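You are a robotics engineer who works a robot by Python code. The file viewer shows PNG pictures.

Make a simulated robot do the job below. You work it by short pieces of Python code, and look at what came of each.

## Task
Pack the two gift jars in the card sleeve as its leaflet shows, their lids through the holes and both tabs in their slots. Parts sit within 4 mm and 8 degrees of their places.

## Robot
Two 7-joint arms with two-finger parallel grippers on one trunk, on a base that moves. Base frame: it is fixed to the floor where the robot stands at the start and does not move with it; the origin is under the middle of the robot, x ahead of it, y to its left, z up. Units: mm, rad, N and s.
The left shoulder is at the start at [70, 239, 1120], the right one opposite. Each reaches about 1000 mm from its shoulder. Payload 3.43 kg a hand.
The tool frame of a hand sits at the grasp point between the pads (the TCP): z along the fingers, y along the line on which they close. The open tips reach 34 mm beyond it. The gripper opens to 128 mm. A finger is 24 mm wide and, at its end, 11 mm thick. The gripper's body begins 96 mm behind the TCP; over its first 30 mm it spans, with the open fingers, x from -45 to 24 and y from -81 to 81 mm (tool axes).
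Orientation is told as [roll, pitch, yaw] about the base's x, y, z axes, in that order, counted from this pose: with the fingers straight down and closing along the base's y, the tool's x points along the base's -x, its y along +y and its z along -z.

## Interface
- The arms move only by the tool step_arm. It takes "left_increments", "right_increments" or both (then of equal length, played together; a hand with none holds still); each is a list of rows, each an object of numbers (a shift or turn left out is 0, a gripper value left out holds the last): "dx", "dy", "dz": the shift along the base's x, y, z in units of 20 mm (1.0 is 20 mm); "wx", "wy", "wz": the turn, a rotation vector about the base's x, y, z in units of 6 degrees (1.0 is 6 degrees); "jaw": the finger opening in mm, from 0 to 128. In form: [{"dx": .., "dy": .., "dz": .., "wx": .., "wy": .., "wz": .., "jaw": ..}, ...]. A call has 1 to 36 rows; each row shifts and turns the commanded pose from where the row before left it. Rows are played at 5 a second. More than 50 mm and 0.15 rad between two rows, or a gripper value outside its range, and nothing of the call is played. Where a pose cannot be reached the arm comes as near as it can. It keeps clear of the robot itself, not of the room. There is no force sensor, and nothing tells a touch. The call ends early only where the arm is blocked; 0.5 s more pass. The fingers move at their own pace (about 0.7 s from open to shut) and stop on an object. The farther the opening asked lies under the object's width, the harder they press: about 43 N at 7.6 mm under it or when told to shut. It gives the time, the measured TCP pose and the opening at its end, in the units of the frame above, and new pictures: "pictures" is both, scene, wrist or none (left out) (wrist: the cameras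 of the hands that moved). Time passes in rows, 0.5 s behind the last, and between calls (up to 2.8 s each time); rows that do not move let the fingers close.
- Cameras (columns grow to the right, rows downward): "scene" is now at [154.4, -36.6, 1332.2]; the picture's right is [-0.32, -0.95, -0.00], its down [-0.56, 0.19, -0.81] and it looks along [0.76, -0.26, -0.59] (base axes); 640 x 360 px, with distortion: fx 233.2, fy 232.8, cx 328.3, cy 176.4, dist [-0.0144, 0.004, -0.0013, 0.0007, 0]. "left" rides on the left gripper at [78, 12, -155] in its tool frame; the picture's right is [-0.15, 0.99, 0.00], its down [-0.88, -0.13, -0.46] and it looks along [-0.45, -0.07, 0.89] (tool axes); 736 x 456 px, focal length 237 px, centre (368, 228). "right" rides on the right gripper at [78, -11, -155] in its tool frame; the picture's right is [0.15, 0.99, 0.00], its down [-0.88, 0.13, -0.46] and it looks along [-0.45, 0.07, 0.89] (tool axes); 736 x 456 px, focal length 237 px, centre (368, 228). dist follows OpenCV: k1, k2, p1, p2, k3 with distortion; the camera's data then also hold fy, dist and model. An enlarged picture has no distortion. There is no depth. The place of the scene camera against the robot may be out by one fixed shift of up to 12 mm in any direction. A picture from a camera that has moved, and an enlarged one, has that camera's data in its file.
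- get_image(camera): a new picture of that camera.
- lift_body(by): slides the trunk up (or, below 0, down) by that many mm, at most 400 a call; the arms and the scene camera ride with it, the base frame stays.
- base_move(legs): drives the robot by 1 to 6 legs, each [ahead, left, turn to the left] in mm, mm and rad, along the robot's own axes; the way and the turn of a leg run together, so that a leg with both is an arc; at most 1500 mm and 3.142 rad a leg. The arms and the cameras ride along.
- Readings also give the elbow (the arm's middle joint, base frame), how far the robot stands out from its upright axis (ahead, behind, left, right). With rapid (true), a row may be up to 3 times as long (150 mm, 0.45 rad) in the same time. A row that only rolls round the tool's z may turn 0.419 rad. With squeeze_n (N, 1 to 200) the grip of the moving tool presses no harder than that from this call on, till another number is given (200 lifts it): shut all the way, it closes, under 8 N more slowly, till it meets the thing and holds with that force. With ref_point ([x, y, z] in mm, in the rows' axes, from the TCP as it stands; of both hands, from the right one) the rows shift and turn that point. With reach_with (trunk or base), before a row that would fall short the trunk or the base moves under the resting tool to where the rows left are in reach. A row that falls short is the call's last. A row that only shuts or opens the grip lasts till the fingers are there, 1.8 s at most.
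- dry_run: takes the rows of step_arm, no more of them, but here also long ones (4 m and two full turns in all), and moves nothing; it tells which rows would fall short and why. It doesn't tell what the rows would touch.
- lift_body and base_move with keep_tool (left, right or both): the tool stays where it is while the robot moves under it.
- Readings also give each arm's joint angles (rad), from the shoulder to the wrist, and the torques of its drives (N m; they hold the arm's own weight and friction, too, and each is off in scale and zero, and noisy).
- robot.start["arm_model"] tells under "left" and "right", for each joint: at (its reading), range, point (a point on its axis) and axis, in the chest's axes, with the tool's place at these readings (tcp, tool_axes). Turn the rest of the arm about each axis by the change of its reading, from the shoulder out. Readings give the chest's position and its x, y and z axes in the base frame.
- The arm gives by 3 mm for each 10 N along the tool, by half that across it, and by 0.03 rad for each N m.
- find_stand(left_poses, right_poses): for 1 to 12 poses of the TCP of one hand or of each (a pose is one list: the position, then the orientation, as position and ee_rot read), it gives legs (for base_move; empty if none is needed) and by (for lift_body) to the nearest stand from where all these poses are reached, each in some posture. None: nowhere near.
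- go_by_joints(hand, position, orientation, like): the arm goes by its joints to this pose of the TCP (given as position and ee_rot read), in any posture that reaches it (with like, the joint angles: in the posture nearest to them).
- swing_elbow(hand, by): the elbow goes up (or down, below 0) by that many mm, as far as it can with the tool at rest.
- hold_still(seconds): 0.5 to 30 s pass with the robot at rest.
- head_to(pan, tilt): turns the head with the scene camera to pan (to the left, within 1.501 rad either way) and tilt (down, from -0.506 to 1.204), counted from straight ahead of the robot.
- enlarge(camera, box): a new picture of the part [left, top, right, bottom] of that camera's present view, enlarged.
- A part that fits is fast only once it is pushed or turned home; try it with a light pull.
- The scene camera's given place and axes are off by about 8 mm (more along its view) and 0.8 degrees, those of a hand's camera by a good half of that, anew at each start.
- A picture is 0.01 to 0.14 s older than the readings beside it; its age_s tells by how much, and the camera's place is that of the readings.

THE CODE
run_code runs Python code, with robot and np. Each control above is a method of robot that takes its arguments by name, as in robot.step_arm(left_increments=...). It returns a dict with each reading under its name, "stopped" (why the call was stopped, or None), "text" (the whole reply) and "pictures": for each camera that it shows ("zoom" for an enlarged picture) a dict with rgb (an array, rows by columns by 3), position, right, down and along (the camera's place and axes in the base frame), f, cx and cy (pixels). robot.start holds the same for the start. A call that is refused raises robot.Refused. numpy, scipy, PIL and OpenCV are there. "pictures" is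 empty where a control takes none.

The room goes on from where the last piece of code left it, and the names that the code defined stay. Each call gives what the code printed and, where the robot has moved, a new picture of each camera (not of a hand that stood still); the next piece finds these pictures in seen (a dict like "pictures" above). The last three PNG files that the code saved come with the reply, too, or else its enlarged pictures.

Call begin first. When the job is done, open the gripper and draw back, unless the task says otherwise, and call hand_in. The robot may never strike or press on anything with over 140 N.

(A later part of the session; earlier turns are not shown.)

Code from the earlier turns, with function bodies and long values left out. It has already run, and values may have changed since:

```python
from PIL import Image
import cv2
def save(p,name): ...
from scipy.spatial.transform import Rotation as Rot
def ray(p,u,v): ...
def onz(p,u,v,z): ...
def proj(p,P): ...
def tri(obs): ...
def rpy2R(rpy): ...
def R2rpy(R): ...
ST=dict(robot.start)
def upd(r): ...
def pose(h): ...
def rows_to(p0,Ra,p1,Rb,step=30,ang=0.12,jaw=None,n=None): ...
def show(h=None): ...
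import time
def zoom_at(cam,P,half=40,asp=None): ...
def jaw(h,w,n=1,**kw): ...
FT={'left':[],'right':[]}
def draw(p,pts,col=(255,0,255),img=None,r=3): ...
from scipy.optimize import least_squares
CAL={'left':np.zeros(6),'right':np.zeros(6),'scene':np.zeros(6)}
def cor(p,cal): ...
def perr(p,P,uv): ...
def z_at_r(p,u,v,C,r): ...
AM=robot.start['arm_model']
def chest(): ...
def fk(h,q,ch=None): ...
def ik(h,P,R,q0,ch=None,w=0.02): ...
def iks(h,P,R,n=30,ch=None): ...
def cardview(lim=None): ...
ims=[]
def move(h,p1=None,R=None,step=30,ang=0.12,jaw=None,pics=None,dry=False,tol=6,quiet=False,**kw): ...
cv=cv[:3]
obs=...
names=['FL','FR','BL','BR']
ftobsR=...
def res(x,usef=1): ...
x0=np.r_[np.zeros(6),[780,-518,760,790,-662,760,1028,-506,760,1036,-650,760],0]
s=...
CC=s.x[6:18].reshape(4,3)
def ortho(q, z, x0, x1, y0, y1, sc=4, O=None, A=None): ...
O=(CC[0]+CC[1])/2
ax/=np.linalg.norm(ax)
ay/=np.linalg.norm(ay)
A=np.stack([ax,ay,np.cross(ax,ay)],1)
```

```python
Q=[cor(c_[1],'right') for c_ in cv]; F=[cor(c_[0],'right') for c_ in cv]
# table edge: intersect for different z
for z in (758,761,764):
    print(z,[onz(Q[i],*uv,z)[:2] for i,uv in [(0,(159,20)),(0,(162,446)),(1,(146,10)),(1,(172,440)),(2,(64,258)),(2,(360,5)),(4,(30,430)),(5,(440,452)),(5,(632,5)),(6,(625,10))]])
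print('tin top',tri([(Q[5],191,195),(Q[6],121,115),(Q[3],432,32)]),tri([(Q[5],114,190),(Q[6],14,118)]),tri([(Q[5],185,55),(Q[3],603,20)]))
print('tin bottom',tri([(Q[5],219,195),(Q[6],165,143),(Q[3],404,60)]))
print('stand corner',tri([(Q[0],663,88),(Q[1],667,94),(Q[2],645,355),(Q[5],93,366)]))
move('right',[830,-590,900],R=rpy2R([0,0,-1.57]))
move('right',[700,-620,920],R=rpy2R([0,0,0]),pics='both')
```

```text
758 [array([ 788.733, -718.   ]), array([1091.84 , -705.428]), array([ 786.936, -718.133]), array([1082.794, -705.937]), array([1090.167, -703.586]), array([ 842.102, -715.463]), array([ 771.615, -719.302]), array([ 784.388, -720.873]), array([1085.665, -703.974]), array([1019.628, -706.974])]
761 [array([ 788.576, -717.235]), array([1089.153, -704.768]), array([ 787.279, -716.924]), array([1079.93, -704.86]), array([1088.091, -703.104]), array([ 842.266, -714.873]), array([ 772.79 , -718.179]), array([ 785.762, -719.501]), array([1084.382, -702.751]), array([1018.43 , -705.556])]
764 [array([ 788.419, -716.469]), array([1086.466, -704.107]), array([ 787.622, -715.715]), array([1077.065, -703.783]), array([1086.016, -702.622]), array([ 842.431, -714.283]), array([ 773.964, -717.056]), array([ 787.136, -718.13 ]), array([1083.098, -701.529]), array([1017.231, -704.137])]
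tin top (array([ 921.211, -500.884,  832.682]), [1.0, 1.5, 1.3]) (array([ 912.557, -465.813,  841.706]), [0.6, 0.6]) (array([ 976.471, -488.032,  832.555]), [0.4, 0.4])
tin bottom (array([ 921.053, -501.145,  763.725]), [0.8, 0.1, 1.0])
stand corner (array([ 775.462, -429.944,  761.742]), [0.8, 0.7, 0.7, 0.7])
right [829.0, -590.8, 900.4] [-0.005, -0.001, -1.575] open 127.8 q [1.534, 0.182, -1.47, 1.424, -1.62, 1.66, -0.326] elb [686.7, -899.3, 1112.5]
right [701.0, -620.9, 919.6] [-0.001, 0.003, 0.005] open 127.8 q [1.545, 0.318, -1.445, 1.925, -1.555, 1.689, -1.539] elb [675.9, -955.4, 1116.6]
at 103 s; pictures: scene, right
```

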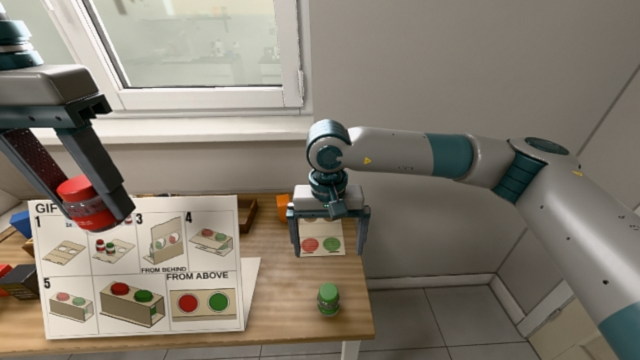

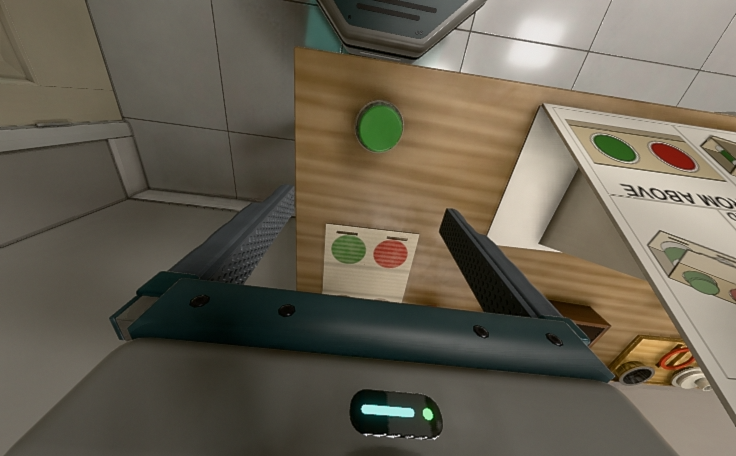

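```python
P0,Ra=pose('right'); cum=np.zeros(3)
for d in [(0,0,0),(0,0,-10),(0,0,-10),(0,0,-2),(0,0,-2),(0,0,-1),(0,0,-1),(0,0,0),(10,0,0),(-10,0,0),(0,10,0),(0,-10,0),(0,0,26),(0,0,0)]:
    r=upd(robot.step_arm(right_increments=[dict(dx=d[0]/20,dy=d[1]/20,dz=d[2]/20)])); cum+=d
    e1=pose('right')[0]-P0-cum; r1=ST['right_ee_rot']
    upd(robot.hold_still(seconds=0.8))
    print(d,e1,r1,pose('right')[0]-P0-cum,ST['right_ee_rot'],ST['right_joint torques'])
```

```text
(0, 0, 0) [ 0.1 -0.2 -0.2] [-0.003, 0.004, 0.005] [ 0.  -0.1 -0.2] [-0.003, 0.004, 0.005] [33.92, -2.11, 5.79, 0.97, 0.06, -0.06, -0.11]
(0, 0, -10) [-1.8  1.9  0.6] [-0.003, 0.004, 0.005] [-1.5  1.6  0.7] [-0.003, 0.004, 0.005] [33.9, -1.48, 6.13, 1.33, -0.04, -0.05, -0.02]
(0, 0, -10) [-2.1  1.9  1. ] [-0.003, 0.004, 0.005] [-2.2  2.   1. ] [-0.003, 0.004, 0.005] [34.03, -1.36, 5.64, 1.1, 0.12, 0.06, 0.04]
(0, 0, -2) [-1.5  1.3  1.5] [-0.003, 0.004, 0.005] [-1.6  1.2  1.4] [-0.003, 0.004, 0.005] [34.14, -1.72, 5.62, 1.15, 0.02, 0.04, -0.07]
(0, 0, -2) [-2.   1.1  0.2] [-0.003, 0.004, 0.005] [-1.7  1.   0.4] [-0.003, 0.004, 0.005] [34.3, -1.05, 5.64, 1.13, 0.07, 0.1, -0.08]
(0, 0, -1) [-1.7  0.9  0.7] [-0.003, 0.004, 0.005] [-1.4  1.3  0.6] [-0.003, 0.004, 0.005] [34.37, -0.88, 5.17, 1.06, -0.12, 0.04, -0.07]
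(0, 0, -1) [-1.7  0.   1.1] [-0.003, 0.004, 0.005] [-1.7 -0.1  1. ] [-0.003, 0.004, 0.005] [34.05, -0.5, 5.66, 1.14, 0.07, 0.07, -0.04]
(0, 0, 0) [-1.7 -0.1  1. ] [-0.003, 0.004, 0.005] [-1.7 -0.1  1. ] [-0.003, 0.004, 0.005] [33.77, -1.11, 5.14, 1.14, 0.06, -0.05, -0.13]
(10, 0, 0) [-1.   1.5  0.9] [-0.003, 0.004, 0.005] [-0.9  1.4  1.4] [-0.003, 0.004, 0.005] [34.62, -0.63, 5.53, 1.06, -0.05, -0.08, -0.12]
(-10, 0, 0) [-1.4  0.4  0.4] [-0.003, 0.003, 0.005] [-1.3  0.4  0.3] [-0.003, 0.004, 0.005] [34.18, -2.03, 5.79, 1.83, 0.07, 0.07, -0.07]
(0, 10, 0) [-2.   1.1 -0.8] [-0.003, 0.004, 0.005] [-2.   0.6 -0.8] [-0.003, 0.004, 0.005] [34.9, -0.72, 5.52, 1.78, 0.09, 0.17, -0.02]
(0, -10, 0) [-0.2 -0.6  1.1] [-0.003, 0.004, 0.005] [-0.2 -0.6  1.1] [-0.003, 0.004, 0.005] [33.72, -2.05, 6.12, 1.59, 0.0, 0.09, -0.05]
(0, 0, 26) [-0.7  0.8  1.4] [-0.003, 0.004, 0.005] [-0.6  0.5  1.3] [-0.003, 0.004, 0.005] [33.84, -1.45, 5.51, 1.65, 0.05, -0.02, -0.15]
(0, 0, 0) [-0.6  0.6  1.3] [-0.003, 0.004, 0.005] [-0.6  0.6  1.3] [-0.003, 0.004, 0.005] [33.82, -1.07, 5.92, 0.94, 0.02, 0.0, -0.21]
at 123 s; pictures: scene
```

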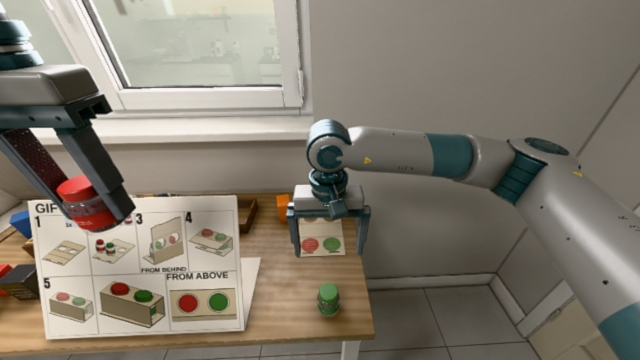

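```python
CMD={'right':(P0+cum+np.array([-1.3,0.8,0.7]),pose('right')[1]),'left':pose('left')}
def mkrows(p0,Ra,poses):
    rows=[]
    for p,R in poses:
        d=(np.array(p,float)-p0)/20; w=np.degrees(Rot.from_matrix(R@Ra.T).as_rotvec())/6
        rows.append(dict(dx=float(d[0]),dy=float(d[1]),dz=float(d[2]),wx=float(w[0]),wy=float(w[1]),wz=float(w[2])))
        p0,Ra=np.array(p,float),R
    return rows
def interp(p0,Ra,p1,Rb,step=30,ang=0.12):
    d=np.array(p1,float)-p0; w=Rot.from_matrix(Rb@Ra.T).as_rotvec()
    n=max(1,int(np.ceil(np.linalg.norm(d)/step)),int(np.ceil(np.linalg.norm(w)/ang)))
    return [(p0+d*k/n,Rot.from_rotvec(w*k/n).as_matrix()@Ra) for k in range(1,n+1)]
def follow(h,poses,jaw=None,pics=None,dry=False,tol=6,quiet=False,**kw):
    if dry:
        r=robot.dry_run(**{h+'_increments':mkrows(*CMD[h],poses[:36])}); print(r['text']); return r
    for i in range(0,len(poses),36):
        ch=poses[i:i+36]; rows=mkrows(*CMD[h],ch)
        if jaw is not None: rows[0]['jaw']=float(jaw)
        a={h+'_increments':rows}; a.update(kw)
        if pics: a['pictures']=pics
        r=upd(robot.step_arm(**a)); CMD[h]=(np.array(ch[-1][0],float),ch[-1][1])
        p,Rn=pose(h); e=p-CMD[h][0]; er=Rot.from_matrix(Rn@CMD[h][1].T).as_rotvec()
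        if r['stopped'] or np.linalg.norm(e)>tol or np.linalg.norm(er)>0.06:
            print(r['text']); print('err',e,er); CMD[h]=pose(h); raise RuntimeError('short/stopped '+str(r['stopped']))
    if not quiet: print(h,p,'err',e,er,'open',ST[h+'_opening'],'q',ST[h+'_joint angles'],'tq',ST[h+'_joint torques'])
    return r
def move(h,p1=None,R=None,step=30,ang=0.12,**kw):
    p0,Ra=CMD[h]
    return follow(h,interp(p0,Ra,p0 if p1 is None else p1,Ra if R is None else R,step,ang),**kw)
def rel(h,d,**kw): return move(h,CMD[h][0]+np.array(d,float),**kw)
def Rz(a): return Rot.from_rotvec([0,0,a]).as_matrix()
CO=np.array([O[0],O[1],764.6]); CY=0.043
def C(u,v,w=0): return CO+Rz(CY)@np.array([u,v,w],float)
Rp=rpy2R([0,0,CY-np.pi/2])
move('right',C(156,0,130),R=Rp,jaw=102)
move('right',C(156,0,50))
for hgt in (42,39,37,35.5,34,32.5):
    move('right',C(156,0,hgt),step=4)
```

```text
right [ 937.  -595.7  894.4] err [ 1.324  0.287 -0.2  ] [-0.003  0.002 -0.005] open 101.6 q [1.545, 0.016, -1.468, 0.871, -1.66, 1.632, -0.757] tq [42.69, -1.62, 3.53, 1.98, -0.03, -0.15, -0.12]
right [ 937.1 -594.7  812.7] err [ 1.424  1.287 -1.9  ] [-0.003  0.002 -0.004] open 101.6 q [1.443, 0.005, -1.513, 0.841, -1.707, 1.529, -0.775] tq [41.73, -0.99, 3.86, 4.09, -0.13, -0.06, -0.02]
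right [ 936.9 -595.6  806. ] err [ 1.224  0.387 -0.6  ] [-0.003  0.002 -0.004] open 101.6 q [1.435, 0.005, -1.517, 0.836, -1.712, 1.518, -0.778] tq [41.91, -1.94, 3.51, 2.43, -0.07, -0.08, -0.09]
right [ 937.7 -596.   803.1] err [ 2.024 -0.013 -0.5  ] [-0.003 -0.    -0.004] open 101.6 q [1.431, 0.002, -1.518, 0.829, -1.714, 1.513, -0.782] tq [41.68, -2.24, 3.6, 2.47, -0.08, -0.11, -0.13]
right [ 937.5 -594.8  801.4] err [ 1.824  1.187 -0.2  ] [-0.003 -0.    -0.004] open 101.6 q [1.429, 0.003, -1.52, 0.834, -1.716, 1.511, -0.78] tq [41.11, -1.61, 3.52, 1.58, -0.07, -0.01, -0.09]
right [ 936.8 -595.4  800.2] err [1.124 0.587 0.1  ] [-0.003 -0.    -0.004] open 101.6 q [1.428, 0.002, -1.52, 0.829, -1.716, 1.51, -0.782] tq [41.04, -2.82, 3.37, 2.48, -0.1, 0.03, -0.13]
right [ 937.5 -594.6  799.5] err [1.824 1.387 0.9  ] [-0.003 -0.    -0.004] open 101.6 q [1.426, 0.002, -1.52, 0.831, -1.716, 1.51, -0.78] tq [41.88, -2.98, 4.19, 3.03, -0.07, 0.03, -0.11]
right [ 937.4 -595.2  797.1] err [1.724 0.787 0.   ] [-0.003 -0.    -0.004] open 101.8 q [1.424, 0.0, -1.522, 0.826, -1.717, 1.506, -0.784] tq [41.83, -2.63, 3.68, 2.27, -0.06, -0.13, -0.13]
at 130 s; pictures: scene, right
```

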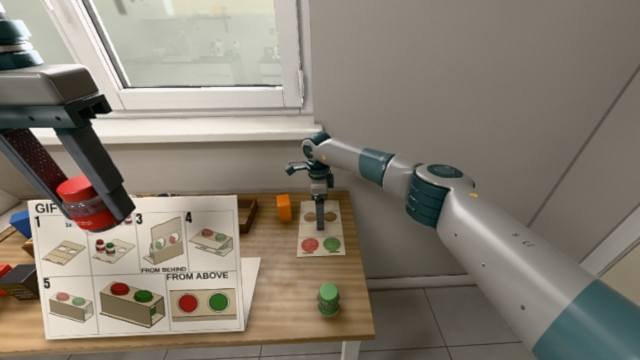

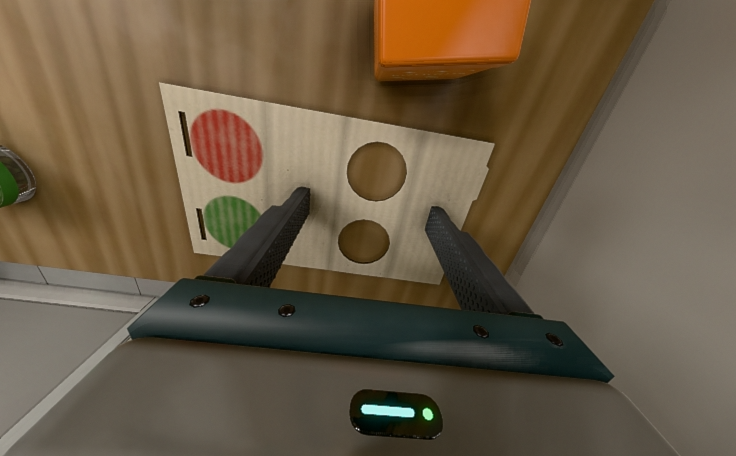

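```python
for hgt in (31.5,30.5,29.5,28.5,27.5):
    move('right',C(156,0,hgt),step=4)
    if ST['right_joint torques'][0]<38.8: break
p,z=zoom_at('right',C(156,0,0),70)
```

```text
right [ 937.2 -595.2  797.1] err [1.524 0.787 1.   ] [-0.003 -0.    -0.004] open 101.8 q [1.422, 0.0, -1.522, 0.827, -1.717, 1.506, -0.782] tq [39.46, -1.83, 3.77, 2.85, 0.19, 0.17, -0.04]
right [ 937.  -595.2  797.1] err [1.324 0.787 2.   ] [-0.003 -0.    -0.004] open 101.8 q [1.422, 0.0, -1.522, 0.827, -1.717, 1.504, -0.782] tq [37.98, -2.98, 3.09, 3.85, 0.23, 0.05, -0.08]
at 131 s; pictures: scene, 180_zoom.png
```

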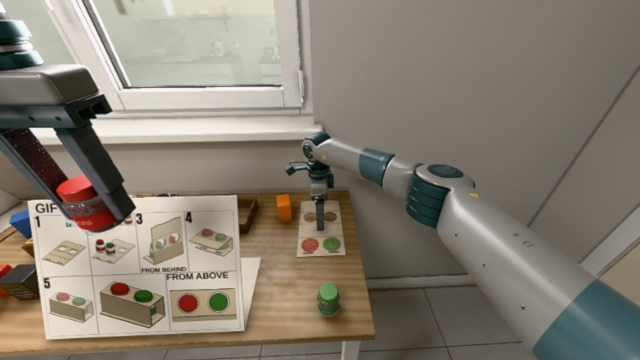

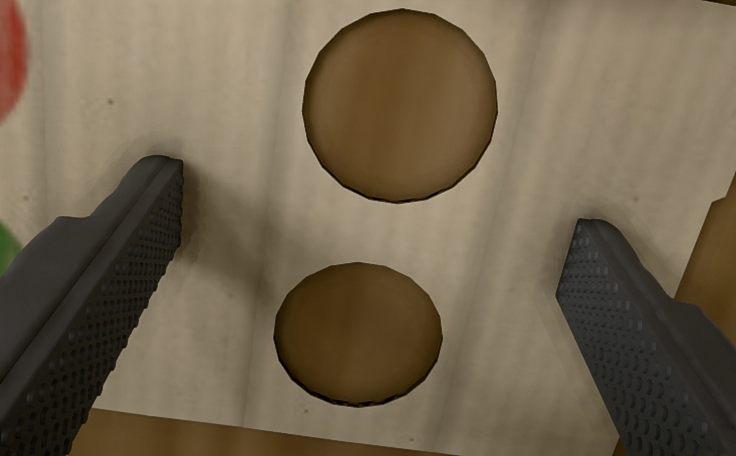

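```python
a=z['rgb']
rel('right',[0,0,-0.5],quiet=True)
rel('right',Rz(CY)@[0,-10,0],step=2.5)
p,z=zoom_at('right',pose('right')[0]-[0,0,34],70)
Image.fromarray(np.vstack([a,z['rgb']])).save('a.png')
```

```text
right [ 936.3 -603.8  797.5] err [0.194 2.178 2.9  ] [-0.001  0.001 -0.001] open 101.8 q [1.421, 0.026, -1.52, 0.857, -1.716, 1.504, -0.778] tq [35.7, -0.6, 1.93, 0.21, -0.79, 0.48, -0.1]
at 133 s; pictures: scene, right, a.png
```

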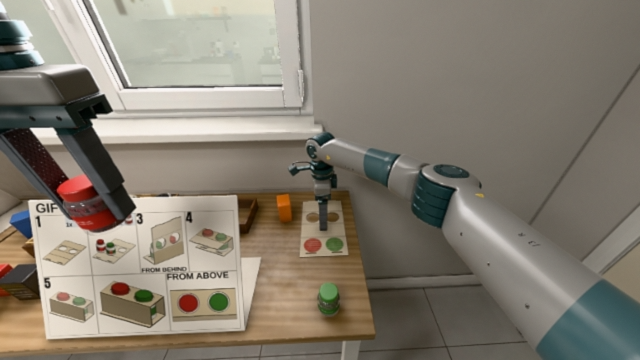

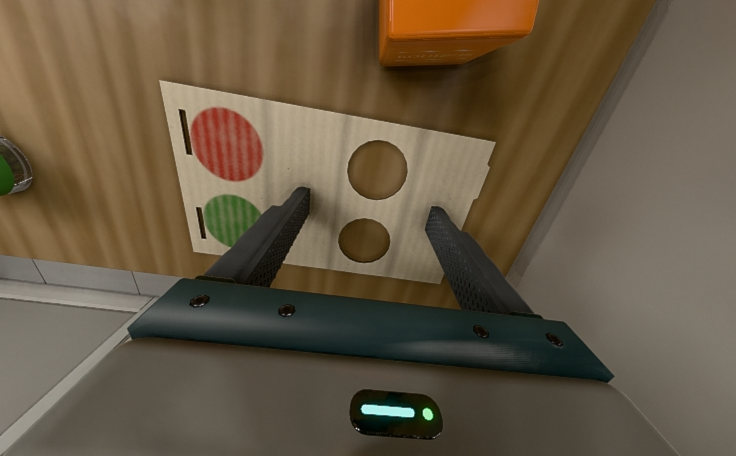

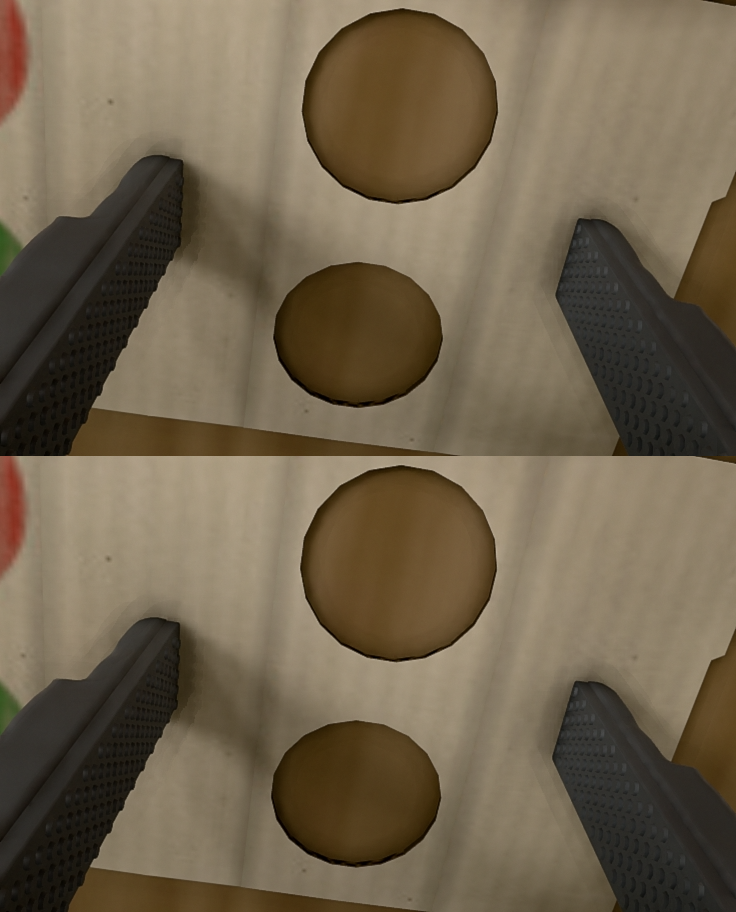

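```python
U1,LL1,LL2,LL3=70.3,57.0,58.3,56.4
def chain(t1,t2,t3,s=28):
    a=np.radians([t1,t1+t2,t1+t2+t3]); d=np.stack([np.cos(a),np.sin(a)],1)
    h1=np.array([U1,0.]); h2=h1+LL1*d[0]; h3=h2+LL2*d[1]
    return h1,h2,h3,h3+s*d[2],d[2]
def gpose(t1,t2,t3,co,cy,s=28,depth=14,sgn=-1):
    g,d=chain(t1,t2,t3,s)[3:]
    Rc=Rz(cy); P=co+Rc@np.array([g[0],-70+depth-34,g[1]])
    x=sgn*np.array([d[0],0,d[1]]); z=np.array([0,1.,0]); y=np.cross(z,x)
    return P,Rc@np.stack([x,y,z],1)
def lin(keys,n=6):
    out=[]
    for a,b in zip(keys[:-1],keys[1:]):
        out+=[tuple(np.array(a)+(np.array(b)-np.array(a))*k/n) for k in range(n)]
    return out+[tuple(keys[-1])]
path=lin([(0,0,0),(90,15,0),(90,90,0),(90,90,90)])
def evalpath(cy,co,ch,sgn):
    best=[]
    for m,q,e in iks('right',*gpose(90,45,0,co,cy,sgn=sgn),n=14,ch=ch):
        rg=np.array(AM['right']['range']); qs={}
        ok=True
        for rng in (range(8,-1,-1),range(9,len(path))):
            qq=q
            for i in rng:
                qq,err=ik('right',*gpose(*path[i],co,cy,sgn=sgn),qq,ch,0.01); qs[i]=qq
                if err>0.02: ok=False;break
            if not ok:break
        if ok:
            Qs=np.array([qs[i] for i in range(len(path))]); best.append((np.min(np.minimum(Qs-rg[:,0],rg[:,1]-Qs)),Qs[0],Qs[-1],fk('right',Qs[0],ch)[2][3],fk('right',Qs[-1],ch)[2][3]))
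    best.sort(key=lambda a:-a[0]); return best
t=time.time()
cyT=np.radians(-9.5); coT=np.array([781,-628,762.])
for cp in ([193,-615,1000],[250,-700,950]):
    for sgn in(-1,1):
        b=evalpath(cyT,coT,(np.array(cp,float),np.eye(3)),sgn)
        print(cp,sgn,len(b),time.time()-t)
        for x in b[:3]: print('  ',round(x[0],2),*x[1:])
```

```text
[193, -615, 1000] -1 3 16.47615075111389
   0.39 [ 1.427  0.476 -2.174  0.794  0.637  1.23   2.55 ] [ 0.754  0.873 -0.983  1.794 -0.522  0.642 -1.534] [  645.933 -1024.782   927.808] [  475.776 -1163.63    798.895]
   0.25 [ 1.253  0.529 -1.642  0.794  0.13   1.154  2.753] [ 0.506  0.686 -0.536  1.794 -0.968  0.861 -1.19 ] [  625.892 -1040.706   879.727] [  450.481 -1111.368   716.463]
   0.23 [ 1.235  0.53  -1.59   0.794  0.081  1.152  2.774] [ 0.492  0.667 -0.504  1.794 -0.998  0.884 -1.17 ] [  624.123 -1040.919   874.821] [  448.952 -1105.437   710.173]
[193, -615, 1000] 1 2 37.611409187316895
   0.05 [ 1.497  0.419 -2.439  0.795 -2.255 -1.304  2.468] [ 1.29   0.941 -1.764  1.795 -2.812 -0.599 -2.257] [  656.452 -1007.483   948.285] [  525.159 -1179.87    919.429]
   0.05 [ 1.464  0.45  -2.306  0.795 -2.381 -1.264  2.507] [ 1.29   0.941 -1.764  1.795 -2.812 -0.599 -2.257] [  651.13  -1017.084   938.497] [  525.159 -1179.87    919.429]
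[250, -700, 950] -1 4 54.68742084503174
   0.31 [ 1.543  0.576 -2.094  1.297  0.659  0.857  2.422] [ 0.759  0.798 -0.965  2.074 -1.013  0.411 -1.007] [  690.498 -1146.934   925.835] [  549.468 -1225.719   734.033]
   0.31 [ 1.371  0.628 -1.755  1.297  0.287  0.771  2.655] [ 0.63   0.719 -0.772  2.074 -1.2    0.546 -0.86 ] [  673.485 -1163.342   874.001] [  534.872 -1202.869   693.466]
   0.25 [ 1.306  0.635 -1.635  1.297  0.148  0.756  2.747] [ 0.601  0.695 -0.725  2.074 -1.237  0.583 -0.834] [  667.668 -1165.336   855.372] [  531.241 -1195.612   683.234]
[250, -700, 950] 1 2 71.4066834449768
   0.05 [ 1.718  0.439 -2.505  1.298 -2.076 -1.053  2.217] [ 1.229  0.892 -1.601  2.074 -2.812 -0.247 -2.245] [  711.726 -1101.954   984.558] [  593.601 -1250.508   852.838]
   0.05 [ 1.635  0.519 -2.295  1.298 -2.278 -0.941  2.31 ] [ 1.229  0.892 -1.601  2.074 -2.812 -0.247 -2.245] [  700.871 -1128.835   955.607] [  593.601 -1250.508   852.838]
at 133 s; pictures: none, as the robot has not moved
```

```python
tgt=coT+Rz(cyT)@np.array([156,-1,0]); tgt[2]=CMD['right'][0][2]
print(CMD['right'][0],tgt)
move('right',tgt,R=rpy2R([0,0,cyT-np.pi/2]),step=3,ang=0.02)
rel('right',[0,0,10],step=5)
rel('right',[-20,-20,90],jaw=128,pics='both')
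```

```text
[ 936.106 -605.978  794.6  ] [ 934.696 -654.734  794.6  ]
right [ 936.2 -652.6  797.3] err [1.504 2.134 2.7  ] [ 0.003 -0.     0.005] open 101.8 q [1.415, 0.145, -1.513, 0.979, -1.717, 1.508, -0.574] tq [34.11, 0.51, 2.56, 1.06, -0.63, 0.5, -0.04]
right [ 934.5 -656.1  804.4] err [-0.196 -1.366 -0.2  ] [-0.    -0.     0.004] open 101.9 q [1.426, 0.152, -1.511, 0.995, -1.714, 1.518, -0.567] tq [42.93, -2.05, 4.62, 2.53, -0.04, 0.0, -0.14]
right [ 917.4 -674.1  895.2] err [2.704 0.634 0.6  ] [-0.001 -0.004 -0.003] open 127.5 q [1.534, 0.239, -1.468, 1.164, -1.646, 1.639, -0.48] tq [41.6, -2.34, 4.64, 2.07, 0.09, 0.12, -0.15]
at 139 s; pictures: scene, right
```

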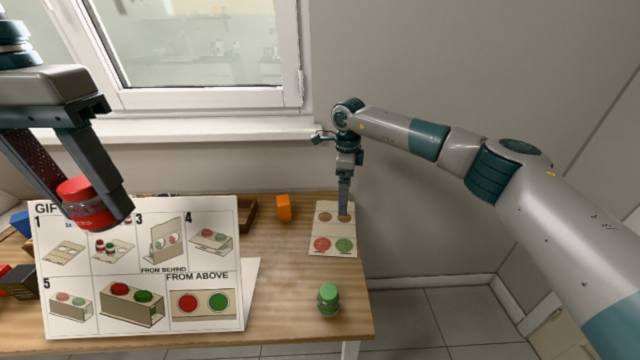

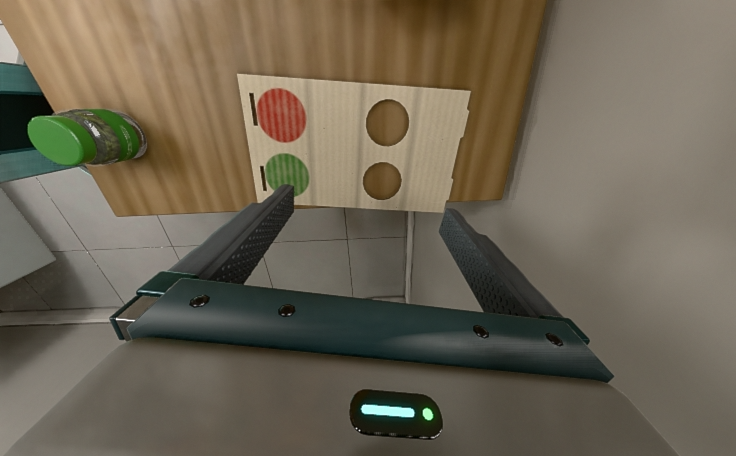

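```python
from scipy.ndimage import map_coordinates, gaussian_filter
ZC=763.3
def outline(base_only=False):
    pts=[]  # (u,v,nu,nv) normal pointing off the card
    for v in np.arange(-66,67,4.): pts.append((0,v,-1,0))
    for u in np.arange(4,68 if base_only else 238,4.): pts+= [(u,69.85,0,1),(u,-69.85,0,-1)]
    if not base_only:
        for v in list(np.arange(-18,19,4.))+[-65,-61,-57,57,61,65]: pts.append((242,v,1,0))
    return np.array(pts)
def fitcard(q,x0,base_only=False,fitz=False,rng=(8,3,1.5),mask=None):
    img=gaussian_filter(q['rgb'][:,:,2].astype(float),0.7); M=outline(base_only); x=np.array(x0,float)
    if mask is not None: M=M[mask(M)]
    def W(x,uv): return np.c_[uv,np.zeros(len(uv))]@Rz(x[2]).T+np.array([x[0],x[1],x[3]])
    for rg in rng:
        ts=np.arange(-rg,rg+.01,0.1); E=[];K=[]
        for k,m in enumerate(M):
            uv=proj(q,W(x,m[:2]+ts[:,None]*m[2:]))
            if uv.min()<2 or uv[:,0].max()>img.shape[1]-3 or uv[:,1].max()>img.shape[0]-3: continue
            s=map_coordinates(img,[uv[:,1],uv[:,0]],order=1); g=-np.gradient(gaussian_filter(s,3))
            i=np.argmax(g)
            if g[i]>0.6 and 0<i<len(ts)-1: E.append(uv[i]);K.append(k)
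        rays=[ray(q,*e) for e in E]; o=rays[0][0]; D=np.array([r_[1] for r_ in rays]); Mk=M[K]
        def f(y):
            z=y[3] if fitz else x[3]
            Pw=o+D*((z-o[2])/D[:,2:3]); L=(Pw-[y[0],y[1],z])@Rz(y[2])
            return ((L[:,:2]-Mk[:,:2])*Mk[:,2:]).sum(1)
        s=least_squares(f,x,loss='cauchy',f_scale=0.4,x_scale=[1,1,.01,1]); x=s.x
    print('card',x,'n',len(K),'med',np.median(np.abs(s.fun)).round(2))
    return x
def cardzoom(h,x,umax=245,pad=10):
    p=robot.get_image(camera=h)['pictures'][h]
    pts=np.array([[0,70,0],[0,-70,0],[umax,70,0],[umax,-70,0]])@Rz(x[2]).T+[x[0],x[1],x[3]]
    uv=proj(cor(p,h),pts); H,W=p['rgb'].shape[:2]
    box=[int(max(0,uv[:,0].min()-pad)),int(max(0,uv[:,1].min()-pad)),int(min(W,uv[:,0].max()+pad)),int(min(H,uv[:,1].max()+pad))]
    return cor(robot.enlarge(camera=h,box=box)['pictures']['zoom'],h)
cx=np.array([781,-628,cyT,ZC])
q=cardzoom('right',cx); cx=fitcard(q,cx); fitcard(q,cx,fitz=True)
move('right',[870,-650,900],R=rpy2R([0,0,cyT]))
q2=cardzoom('right',cx); cx2=fitcard(q2,cx); fitcard(q2,cx,fitz=True)
def setcard(x):
    global CO,CY
    CO=np.array([x[0],x[1],x[3]]); CY=x[2]
setcard((cx+cx2)/2)
Image.fromarray(np.hstack([ortho(k,0,-10,270,-100,80,3,CO,Rz(CY)) for k in (q,q2)])).save('a.png')
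```

```text
card [ 777.536 -634.106   -0.064  763.3  ] n 160 med 0.19
card [ 777.848 -634.129   -0.063  764.176] n 160 med 0.01
right [ 872.2 -648.6  899. ] err [ 2.2  1.4 -1. ] [-0.    -0.002  0.004] open 127.5 q [1.548, 0.264, -1.491, 1.351, -1.613, 1.634, -1.892] tq [40.27, -1.75, 6.18, 1.44, 0.09, 0.13, -0.13]
card [ 778.993 -634.511   -0.066  763.3  ] n 168 med 0.31
card [ 778.937 -635.004   -0.066  765.393] n 168 med 0.1
at 142 s; pictures: scene, right, a.png
```

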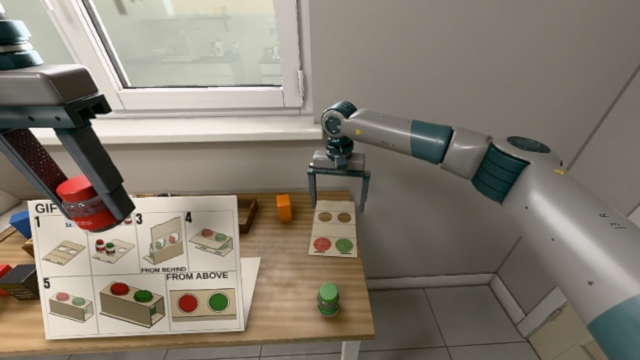

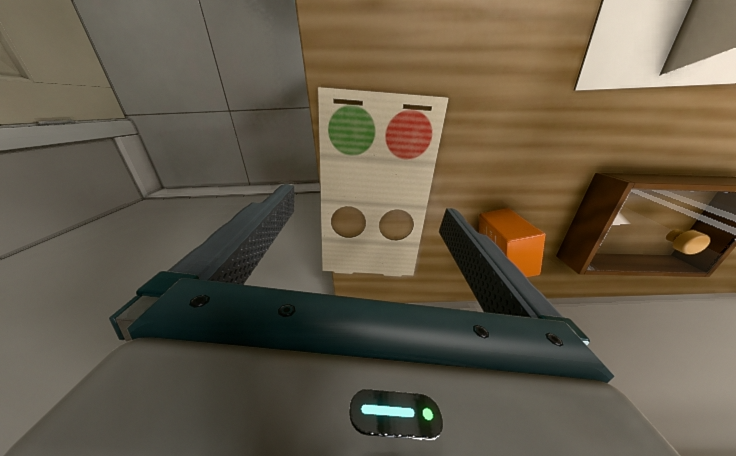

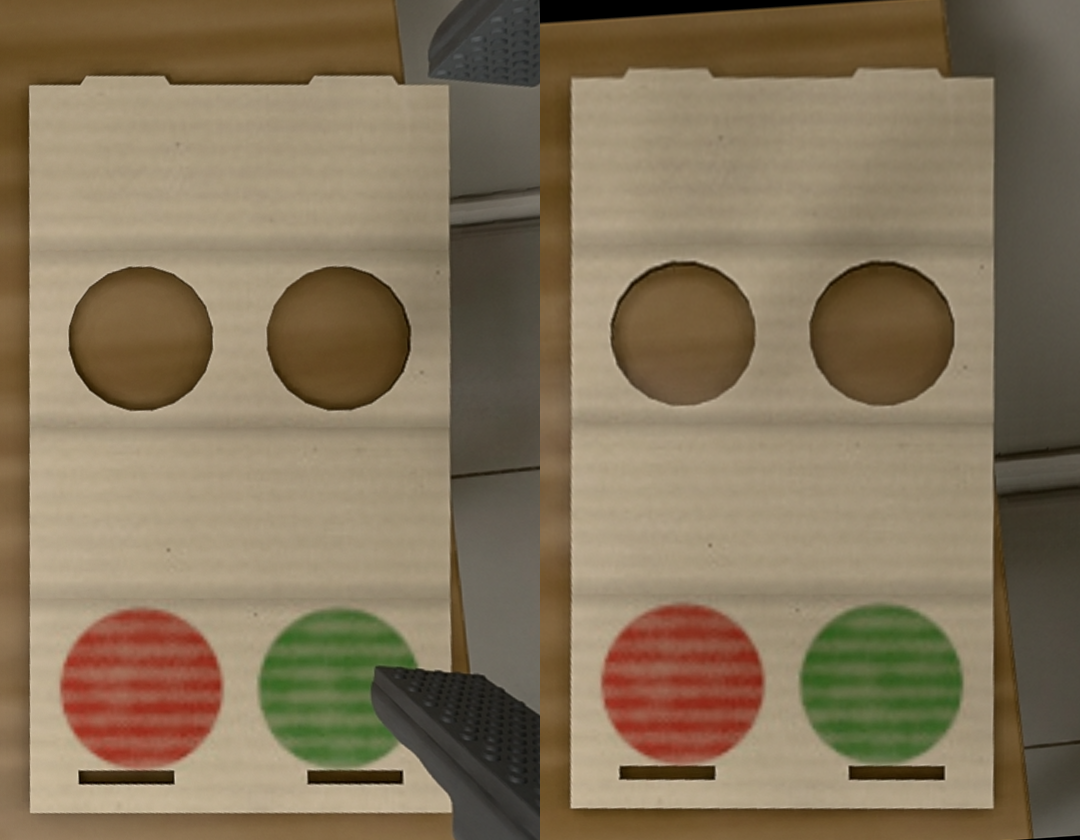

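```python
def Rcard(a): return Rz(CY)@Rot.from_rotvec([0,a,0]).as_matrix()@Rz(-CY)
Rp=Rcard(0.008)@rpy2R([0,0,CY-np.pi/2])
move('right',C(156,10,80),R=Rp,jaw=102)
move('right',C(156,10,42),step=10)
t0=np.array(ST['right_joint torques'])
for hgt in (37,34.5,33,32,31,30.3):
    move('right',C(156,10,hgt),step=4)
def wrench(h,dt):
    q=ST[h+'_joint angles']; P,R,_=fk(h,q); J=[]
    for i in range(7):
        qq=np.array(q,float); qq[i]+=1e-4; P2,R2,_=fk(h,qq)
        J.append(np.r_[(P2-P)/1000,Rot.from_matrix(R2@R.T).as_rotvec()]/1e-4)
    J=np.array(J); w=1/np.array([.5,.7,.4,.7,.1,.1,.06])
    return np.linalg.lstsq(J*w[:,None],-dt*w,rcond=None)[0]
print(wrench('right',np.array(ST['right_joint torques'])-t0))
```

```text
right [ 936.2 -634.8  842.7] err [ 1.616 -0.311 -0.6  ] [-0.003 -0.006 -0.002] open 101.8 q [1.477, 0.108, -1.499, 0.963, -1.684, 1.567, -0.649] tq [42.56, -1.09, 4.66, 2.54, -0.1, -0.13, -0.21]
right [ 935.8 -635.4  804.1] err [ 1.216 -0.911 -1.2  ] [-0.001 -0.005 -0.001] open 101.8 q [1.429, 0.101, -1.518, 0.937, -1.707, 1.518, -0.667] tq [41.34, -2.53, 3.74, 2.62, -0.07, -0.13, -0.15]
right [ 936.8 -633.2  800. ] err [ 2.216  1.289 -0.3  ] [-0.001 -0.005 -0.001] open 101.8 q [1.424, 0.098, -1.52, 0.932, -1.71, 1.511, -0.67] tq [41.33, -0.73, 4.35, 2.19, -0.04, -0.06, -0.05]
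right [ 936.  -634.5  796.9] err [ 1.416 -0.011 -0.9  ] [-0.001 -0.006 -0.001] open 101.8 q [1.422, 0.099, -1.522, 0.935, -1.712, 1.51, -0.667] tq [41.37, -1.33, 3.93, 3.42, -0.06, -0.13, 0.0]
right [ 936.1 -634.1  796.6] err [1.516 0.389 0.3  ] [-0.003 -0.009 -0.003] open 101.6 q [1.421, 0.098, -1.522, 0.934, -1.714, 1.508, -0.667] tq [39.72, -2.86, 3.16, 2.0, 0.1, -0.23, -0.17]
right [ 936.1 -634.1  796.5] err [1.516 0.389 1.2  ] [-0.003 -0.009 -0.003] open 101.6 q [1.421, 0.096, -1.522, 0.93, -1.714, 1.506, -0.667] tq [37.35, -2.1, 3.09, 1.75, -0.14, -0.62, -0.2]
right [ 936.1 -634.1  796.5] err [1.516 0.389 2.2  ] [-0.003 -0.009 -0.003] open 101.6 q [1.421, 0.096, -1.522, 0.929, -1.714, 1.506, -0.668] tq [36.9, -2.29, 3.35, 1.33, -0.21, -0.6, -0.15]
right [ 936.1 -634.1  796.5] err [1.516 0.389 2.9  ] [-0.003 -0.009 -0.003] open 101.6 q [1.421, 0.098, -1.522, 0.93, -1.714, 1.506, -0.668] tq [33.33, -1.62, 2.3, 2.54, 0.21, -0.08, -0.11]
[ 4.321  2.372  9.729 -0.778  0.766  0.036]
at 149 s; pictures: scene, right
```

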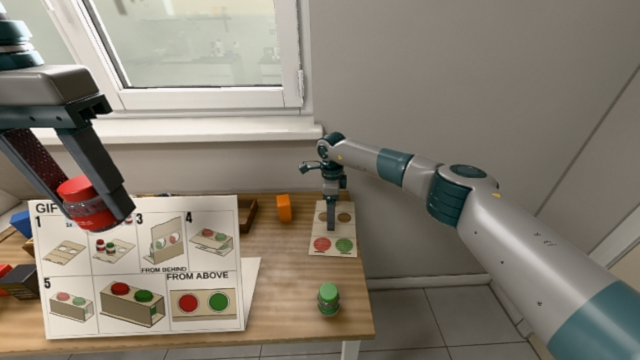

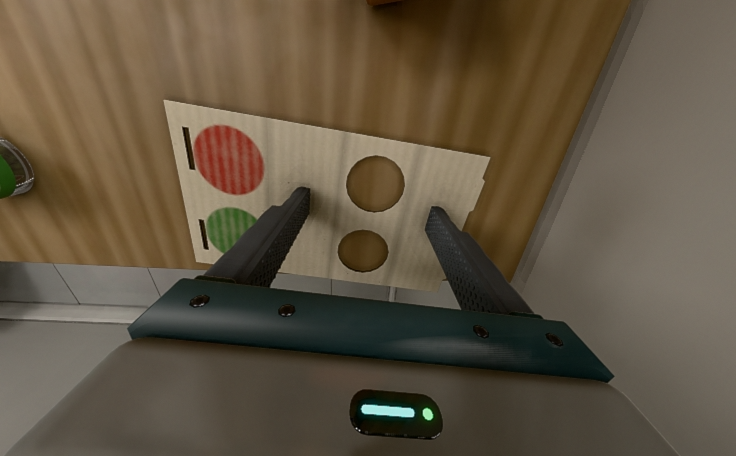

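```python
p0,Ra=CMD['right']; piv=C(70,0,0)
poses=[(piv+Rz(a)@(p0-piv),Rz(a)@Ra) for a in np.linspace(0,-0.11,9)[1:]]
follow('right',poses)
rel('right',[0,0,10],step=5)
move('right',[900,-690,890],R=rpy2R([0,0,cyT-np.pi/2]),jaw=128)
best=None
cx=np.array([*(piv+Rz(CY-0.07)@[-70,0,0])[:2],CY-0.07,ZC])
q=cardzoom('right',cx); cx=fitcard(q,cx,rng=(12,6,3,1.5)); fitcard(q,cx,fitz=True); setcard(cx)
Image.fromarray(ortho(q,0,-10,270,-100,80,3,CO,Rz(CY))).save('a.png')
```

```text
right [ 934.3 -640.5  797.5] err [-0.242  3.508  3.9  ] [ 0.001 -0.009  0.007] open 101.8 q [1.419, 0.117, -1.518, 0.953, -1.716, 1.506, -0.564] tq [33.28, 0.17, 2.29, -0.48, -0.83, 0.56, -0.04]
right [ 933.7 -643.9  802.2] err [-0.842  0.108 -1.4  ] [-0.004 -0.007  0.001] open 101.7 q [1.426, 0.122, -1.518, 0.963, -1.712, 1.517, -0.553] tq [42.31, -2.06, 4.36, 2.49, 0.07, 0.18, -0.18]
right [ 903.3 -688.1  889.2] err [ 3.3  1.9 -0.8] [ 0.    -0.005 -0.   ] open 127.8 q [1.524, 0.298, -1.473, 1.264, -1.646, 1.63, -0.443] tq [41.25, -1.59, 4.61, 1.29, 0.15, 0.12, -0.12]
card [ 777.285 -631.076   -0.12   763.3  ] n 163 med 0.29
card [ 777.738 -631.26    -0.119  764.649] n 162 med 0.0
at 153 s; pictures: scene, right, a.png
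```

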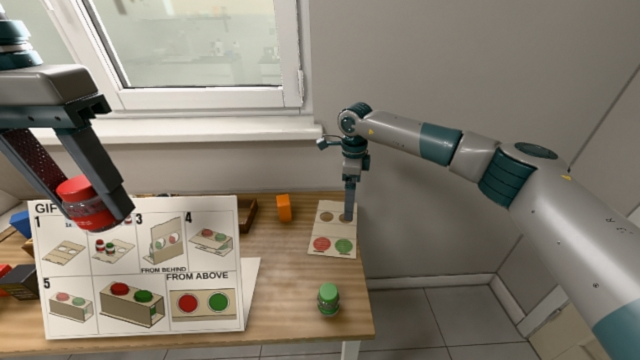

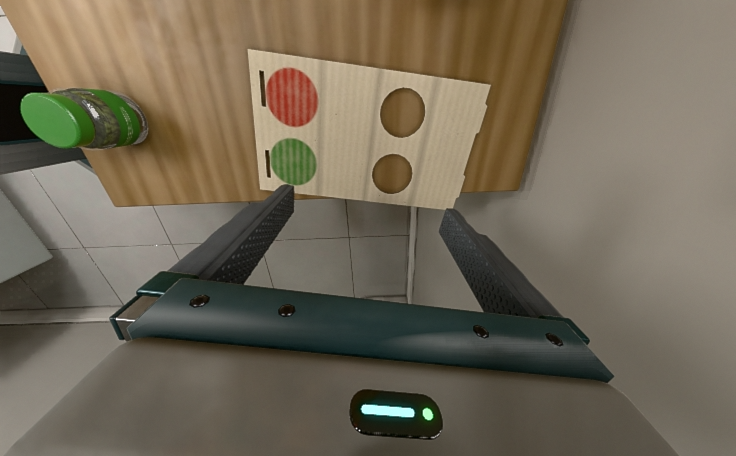

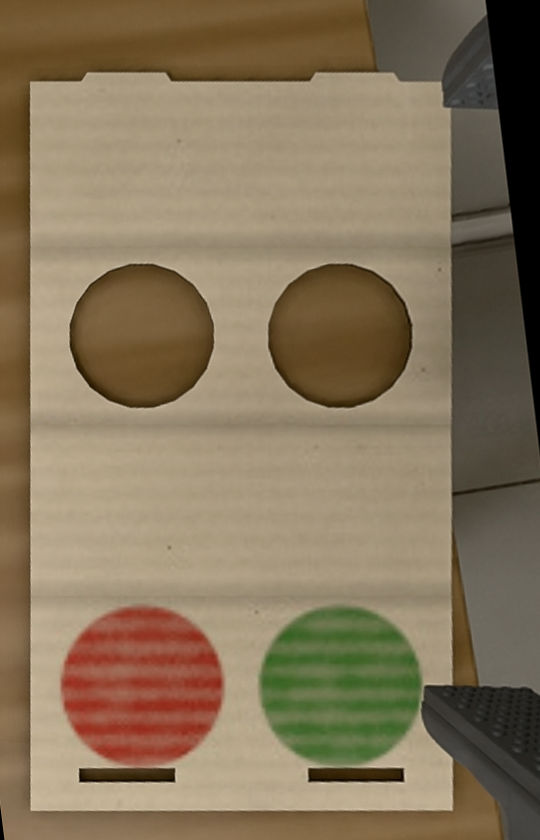

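```python
move('right',[700,-640,1000],R=rpy2R([0,0,-0.3]))
pa=cor(robot.get_image(camera='right')['pictures']['right'],'right')
gv=[]
for P,yaw in [([660,-640,900],0),([690,-620,900],-1.57),([620,-660,900],-1.57)]:
    move('right',P,R=rpy2R([0,0,yaw]))
    p,z=zoom_at('right',[640,-635,825],45); gv.append((cor(p,'right'),cor(z,'right')))
Image.fromarray(np.vstack([np.hstack([pa['rgb'],gv[0][1]['rgb']]),np.hstack([gv[1][1]['rgb'],gv[2][1]['rgb']])])).save('a.png')
pl=cor(robot.get_image(camera='left')['pictures']['left'],'left'); save(pl,'b.png')
```

```text
right [ 697.7 -639.6  998.9] err [-2.3  0.4 -1.1] [ 0.001  0.002 -0.003] open 127.8 q [1.688, 0.358, -1.391, 1.92, -1.393, 1.737, -1.25] tq [33.09, -1.97, 5.07, -1.52, 0.15, 0.1, -0.19]
right [ 658.3 -638.5  899.6] err [-1.7  1.5 -0.4] [ 0.001  0.003 -0.008] open 127.8 q [1.55, 0.367, -1.485, 2.079, -1.55, 1.648, -1.422] tq [32.05, -1.98, 5.25, 0.89, 0.01, -0.01, 0.02]
right [ 691.3 -619.7  900.3] err [1.3 0.3 0.3] [-0.003  0.    -0.004] open 127.8 q [1.548, 0.316, -1.485, 1.953, -1.566, 1.655, 0.07] tq [33.67, -1.78, 5.6, 0.57, -0.06, 0.06, -0.07]
right [ 619.7 -658.7  898.6] err [-0.3  1.3 -1.4] [-0.002 -0.005 -0.003] open 127.8 q [1.543, 0.407, -1.48, 2.225, -1.552, 1.653, 0.25] tq [30.58, -0.93, 4.66, 0.55, 0.02, 0.03, -0.03]
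at 162 s; pictures: scene, right, a.png, b.png
```

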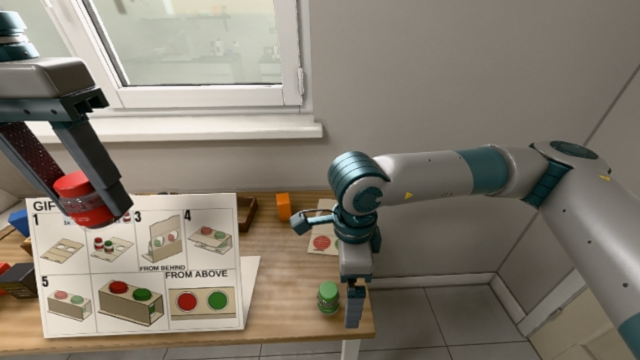

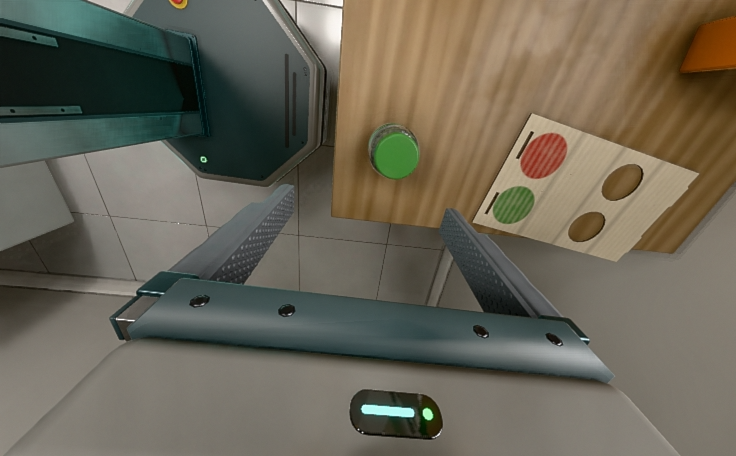

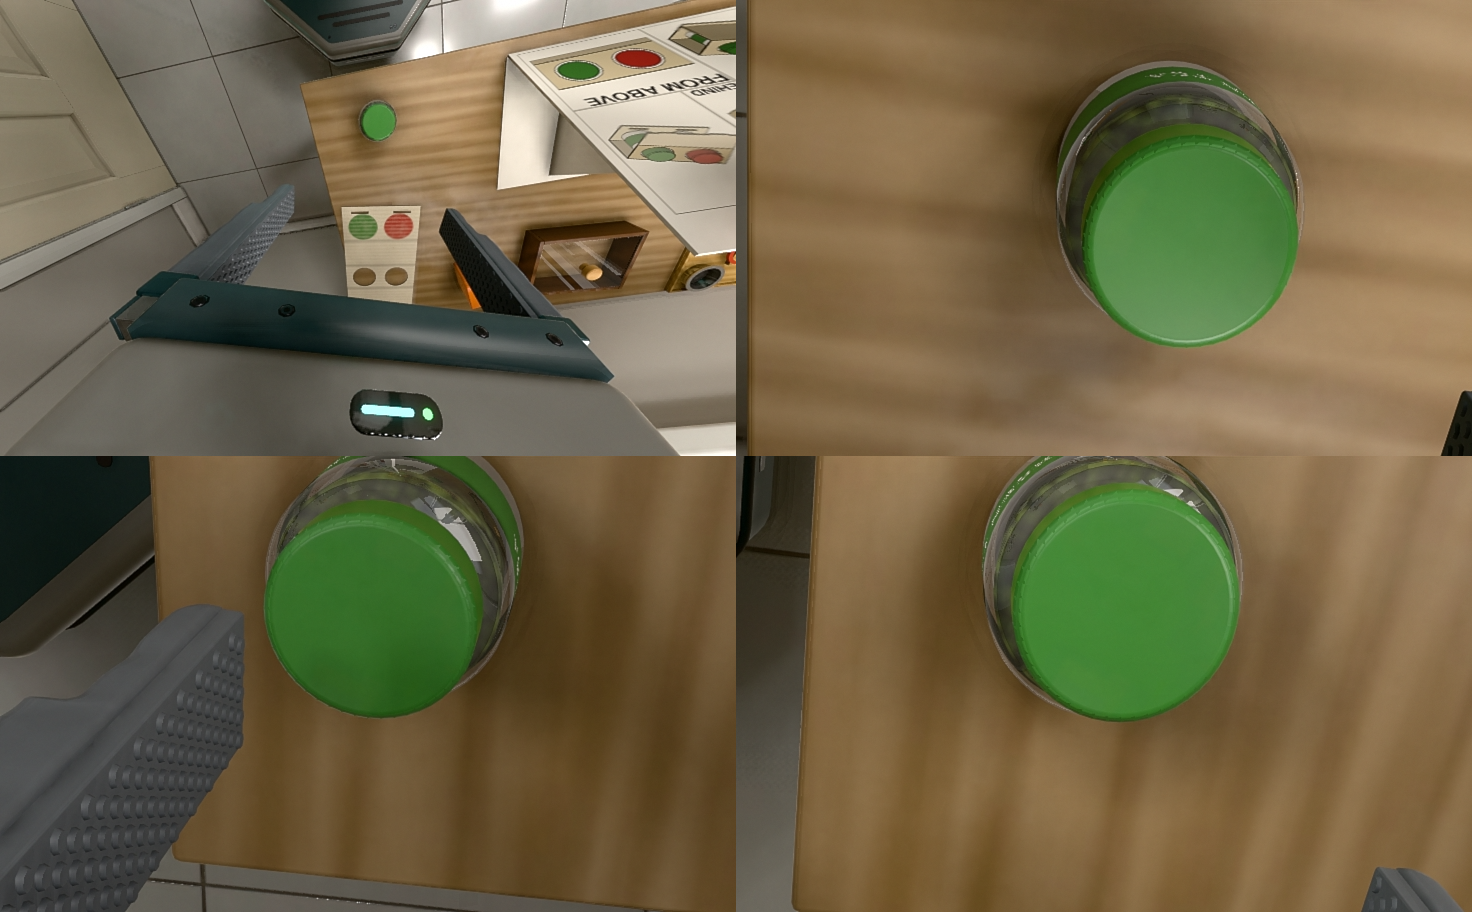

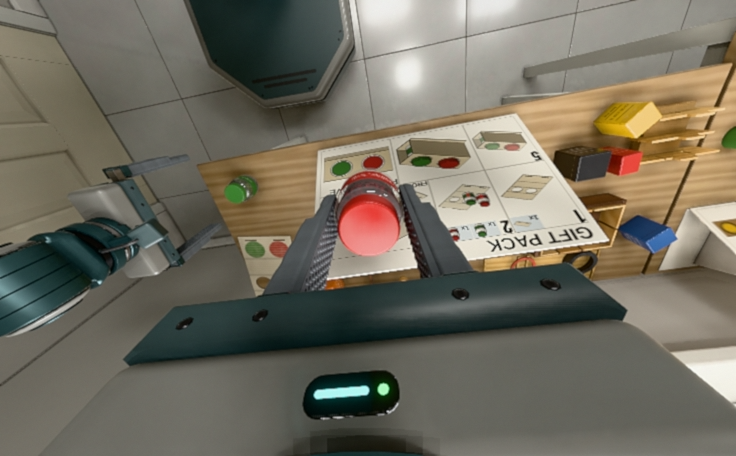

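```python
XG,e=tri([(gv[0][1],456,246),(gv[1][1],371,164),(gv[2][1],392,155)]); print('green',XG,e)
ps=seen['scene']
TR,e=tri([(pa,691,253),(ps,235,194)]); print(TR,e)
TL,e=tri([(pl,612,243),(ps,23,197)]); print(TL,e)
print('BR',onz(pa,507,54,761),'plate',onz(pa,498,189,762))
def segd(a,b,c,d):
    s=np.linspace(0,1,40)[:,None]; A=a+(b-a)*s; B=c+(d-c)*s
    return np.min(np.linalg.norm(A[:,None]-B[None],axis=2))
def leafclear(h,q,ch=None):
    P,R,pts=fk(h,q,ch); 
    return [round(segd(a,b,TR,TL)) for a,b in [(pts[2],pts[3]),(pts[3],pts[5]),(pts[5],P)]]
q=ST['left_joint angles']
for P in ([750,-560,1100],C(41,33,200),C(41,33,48)):
    q,e=ik('left',np.array(P,float),rpy2R([0,0,CY]),q); print(q,e,fk('left',q)[2][3],leafclear('left',q))
for m,q,e in iks('left',C(41,33,48),rpy2R([0,0,CY]),n=12): print(round(m,2),q,e,leafclear('left',q))
```

```text
green [ 638.797 -619.551  829.321] [0.6, 0.2, 0.6]
[ 747.971 -406.983 1008.949] [1.4, 1.4]
[ 690.384  -43.64  1058.232] [10.9, 10.9]
BR [ 581.85  -435.192  761.   ] plate [ 774.715 -426.562  762.   ]
[ 1.984  0.372 -1.563  1.657 -1.173  1.695 -1.951] 0.00014874876541815202 [ 635.206 -246.541 1281.84 ] [261, 262, 178]
[ 1.785  0.246 -1.68   1.472 -1.36   1.539 -2.051] 5.9605221668062564e-05 [ 673.496 -299.391 1203.116] [186, 186, 210]
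[ 1.587  0.237 -1.79   1.479 -1.536  1.361 -2.026] 5.137574367334482e-05 [ 682.908 -302.786 1116.345] [103, 82, 210]
0.61 [ 1.688  0.207 -1.951  1.479 -1.417  1.232 -2.038] [ 682.979 -314.109 1154.39 ] [140, 104, 210]
0.59 [ 1.704  0.2   -1.978  1.479 -1.396  1.211 -2.042] [ 682.725 -316.608 1160.595] [146, 108, 210]
0.38 [ 1.365  0.247 -1.445  1.479 -1.777  1.629 -2.049] [ 674.184 -299.307 1034.454] [57, 36, 210]
0.33 [ 1.856  0.11  -2.239  1.479 -1.167  1.    -2.112] [ 675.954 -350.576 1218.248] [208, 142, 210]
0.05 [ 1.095  0.151 -1.006  1.479  1.013 -1.957  0.959] [ 647.116 -335.633  936.571] [121, 55, 210]
0.05 [ 1.095  0.151 -1.006  1.479 -2.129  1.957 -2.183] [ 647.074 -335.839  936.44 ] [122, 55, 210]
0.05 [ 1.095  0.151 -1.006  1.479  1.013 -1.957  0.959] [ 647.116 -335.632  936.572] [121, 55, 210]
at 162 s; pictures: none, as the robot has not moved
```

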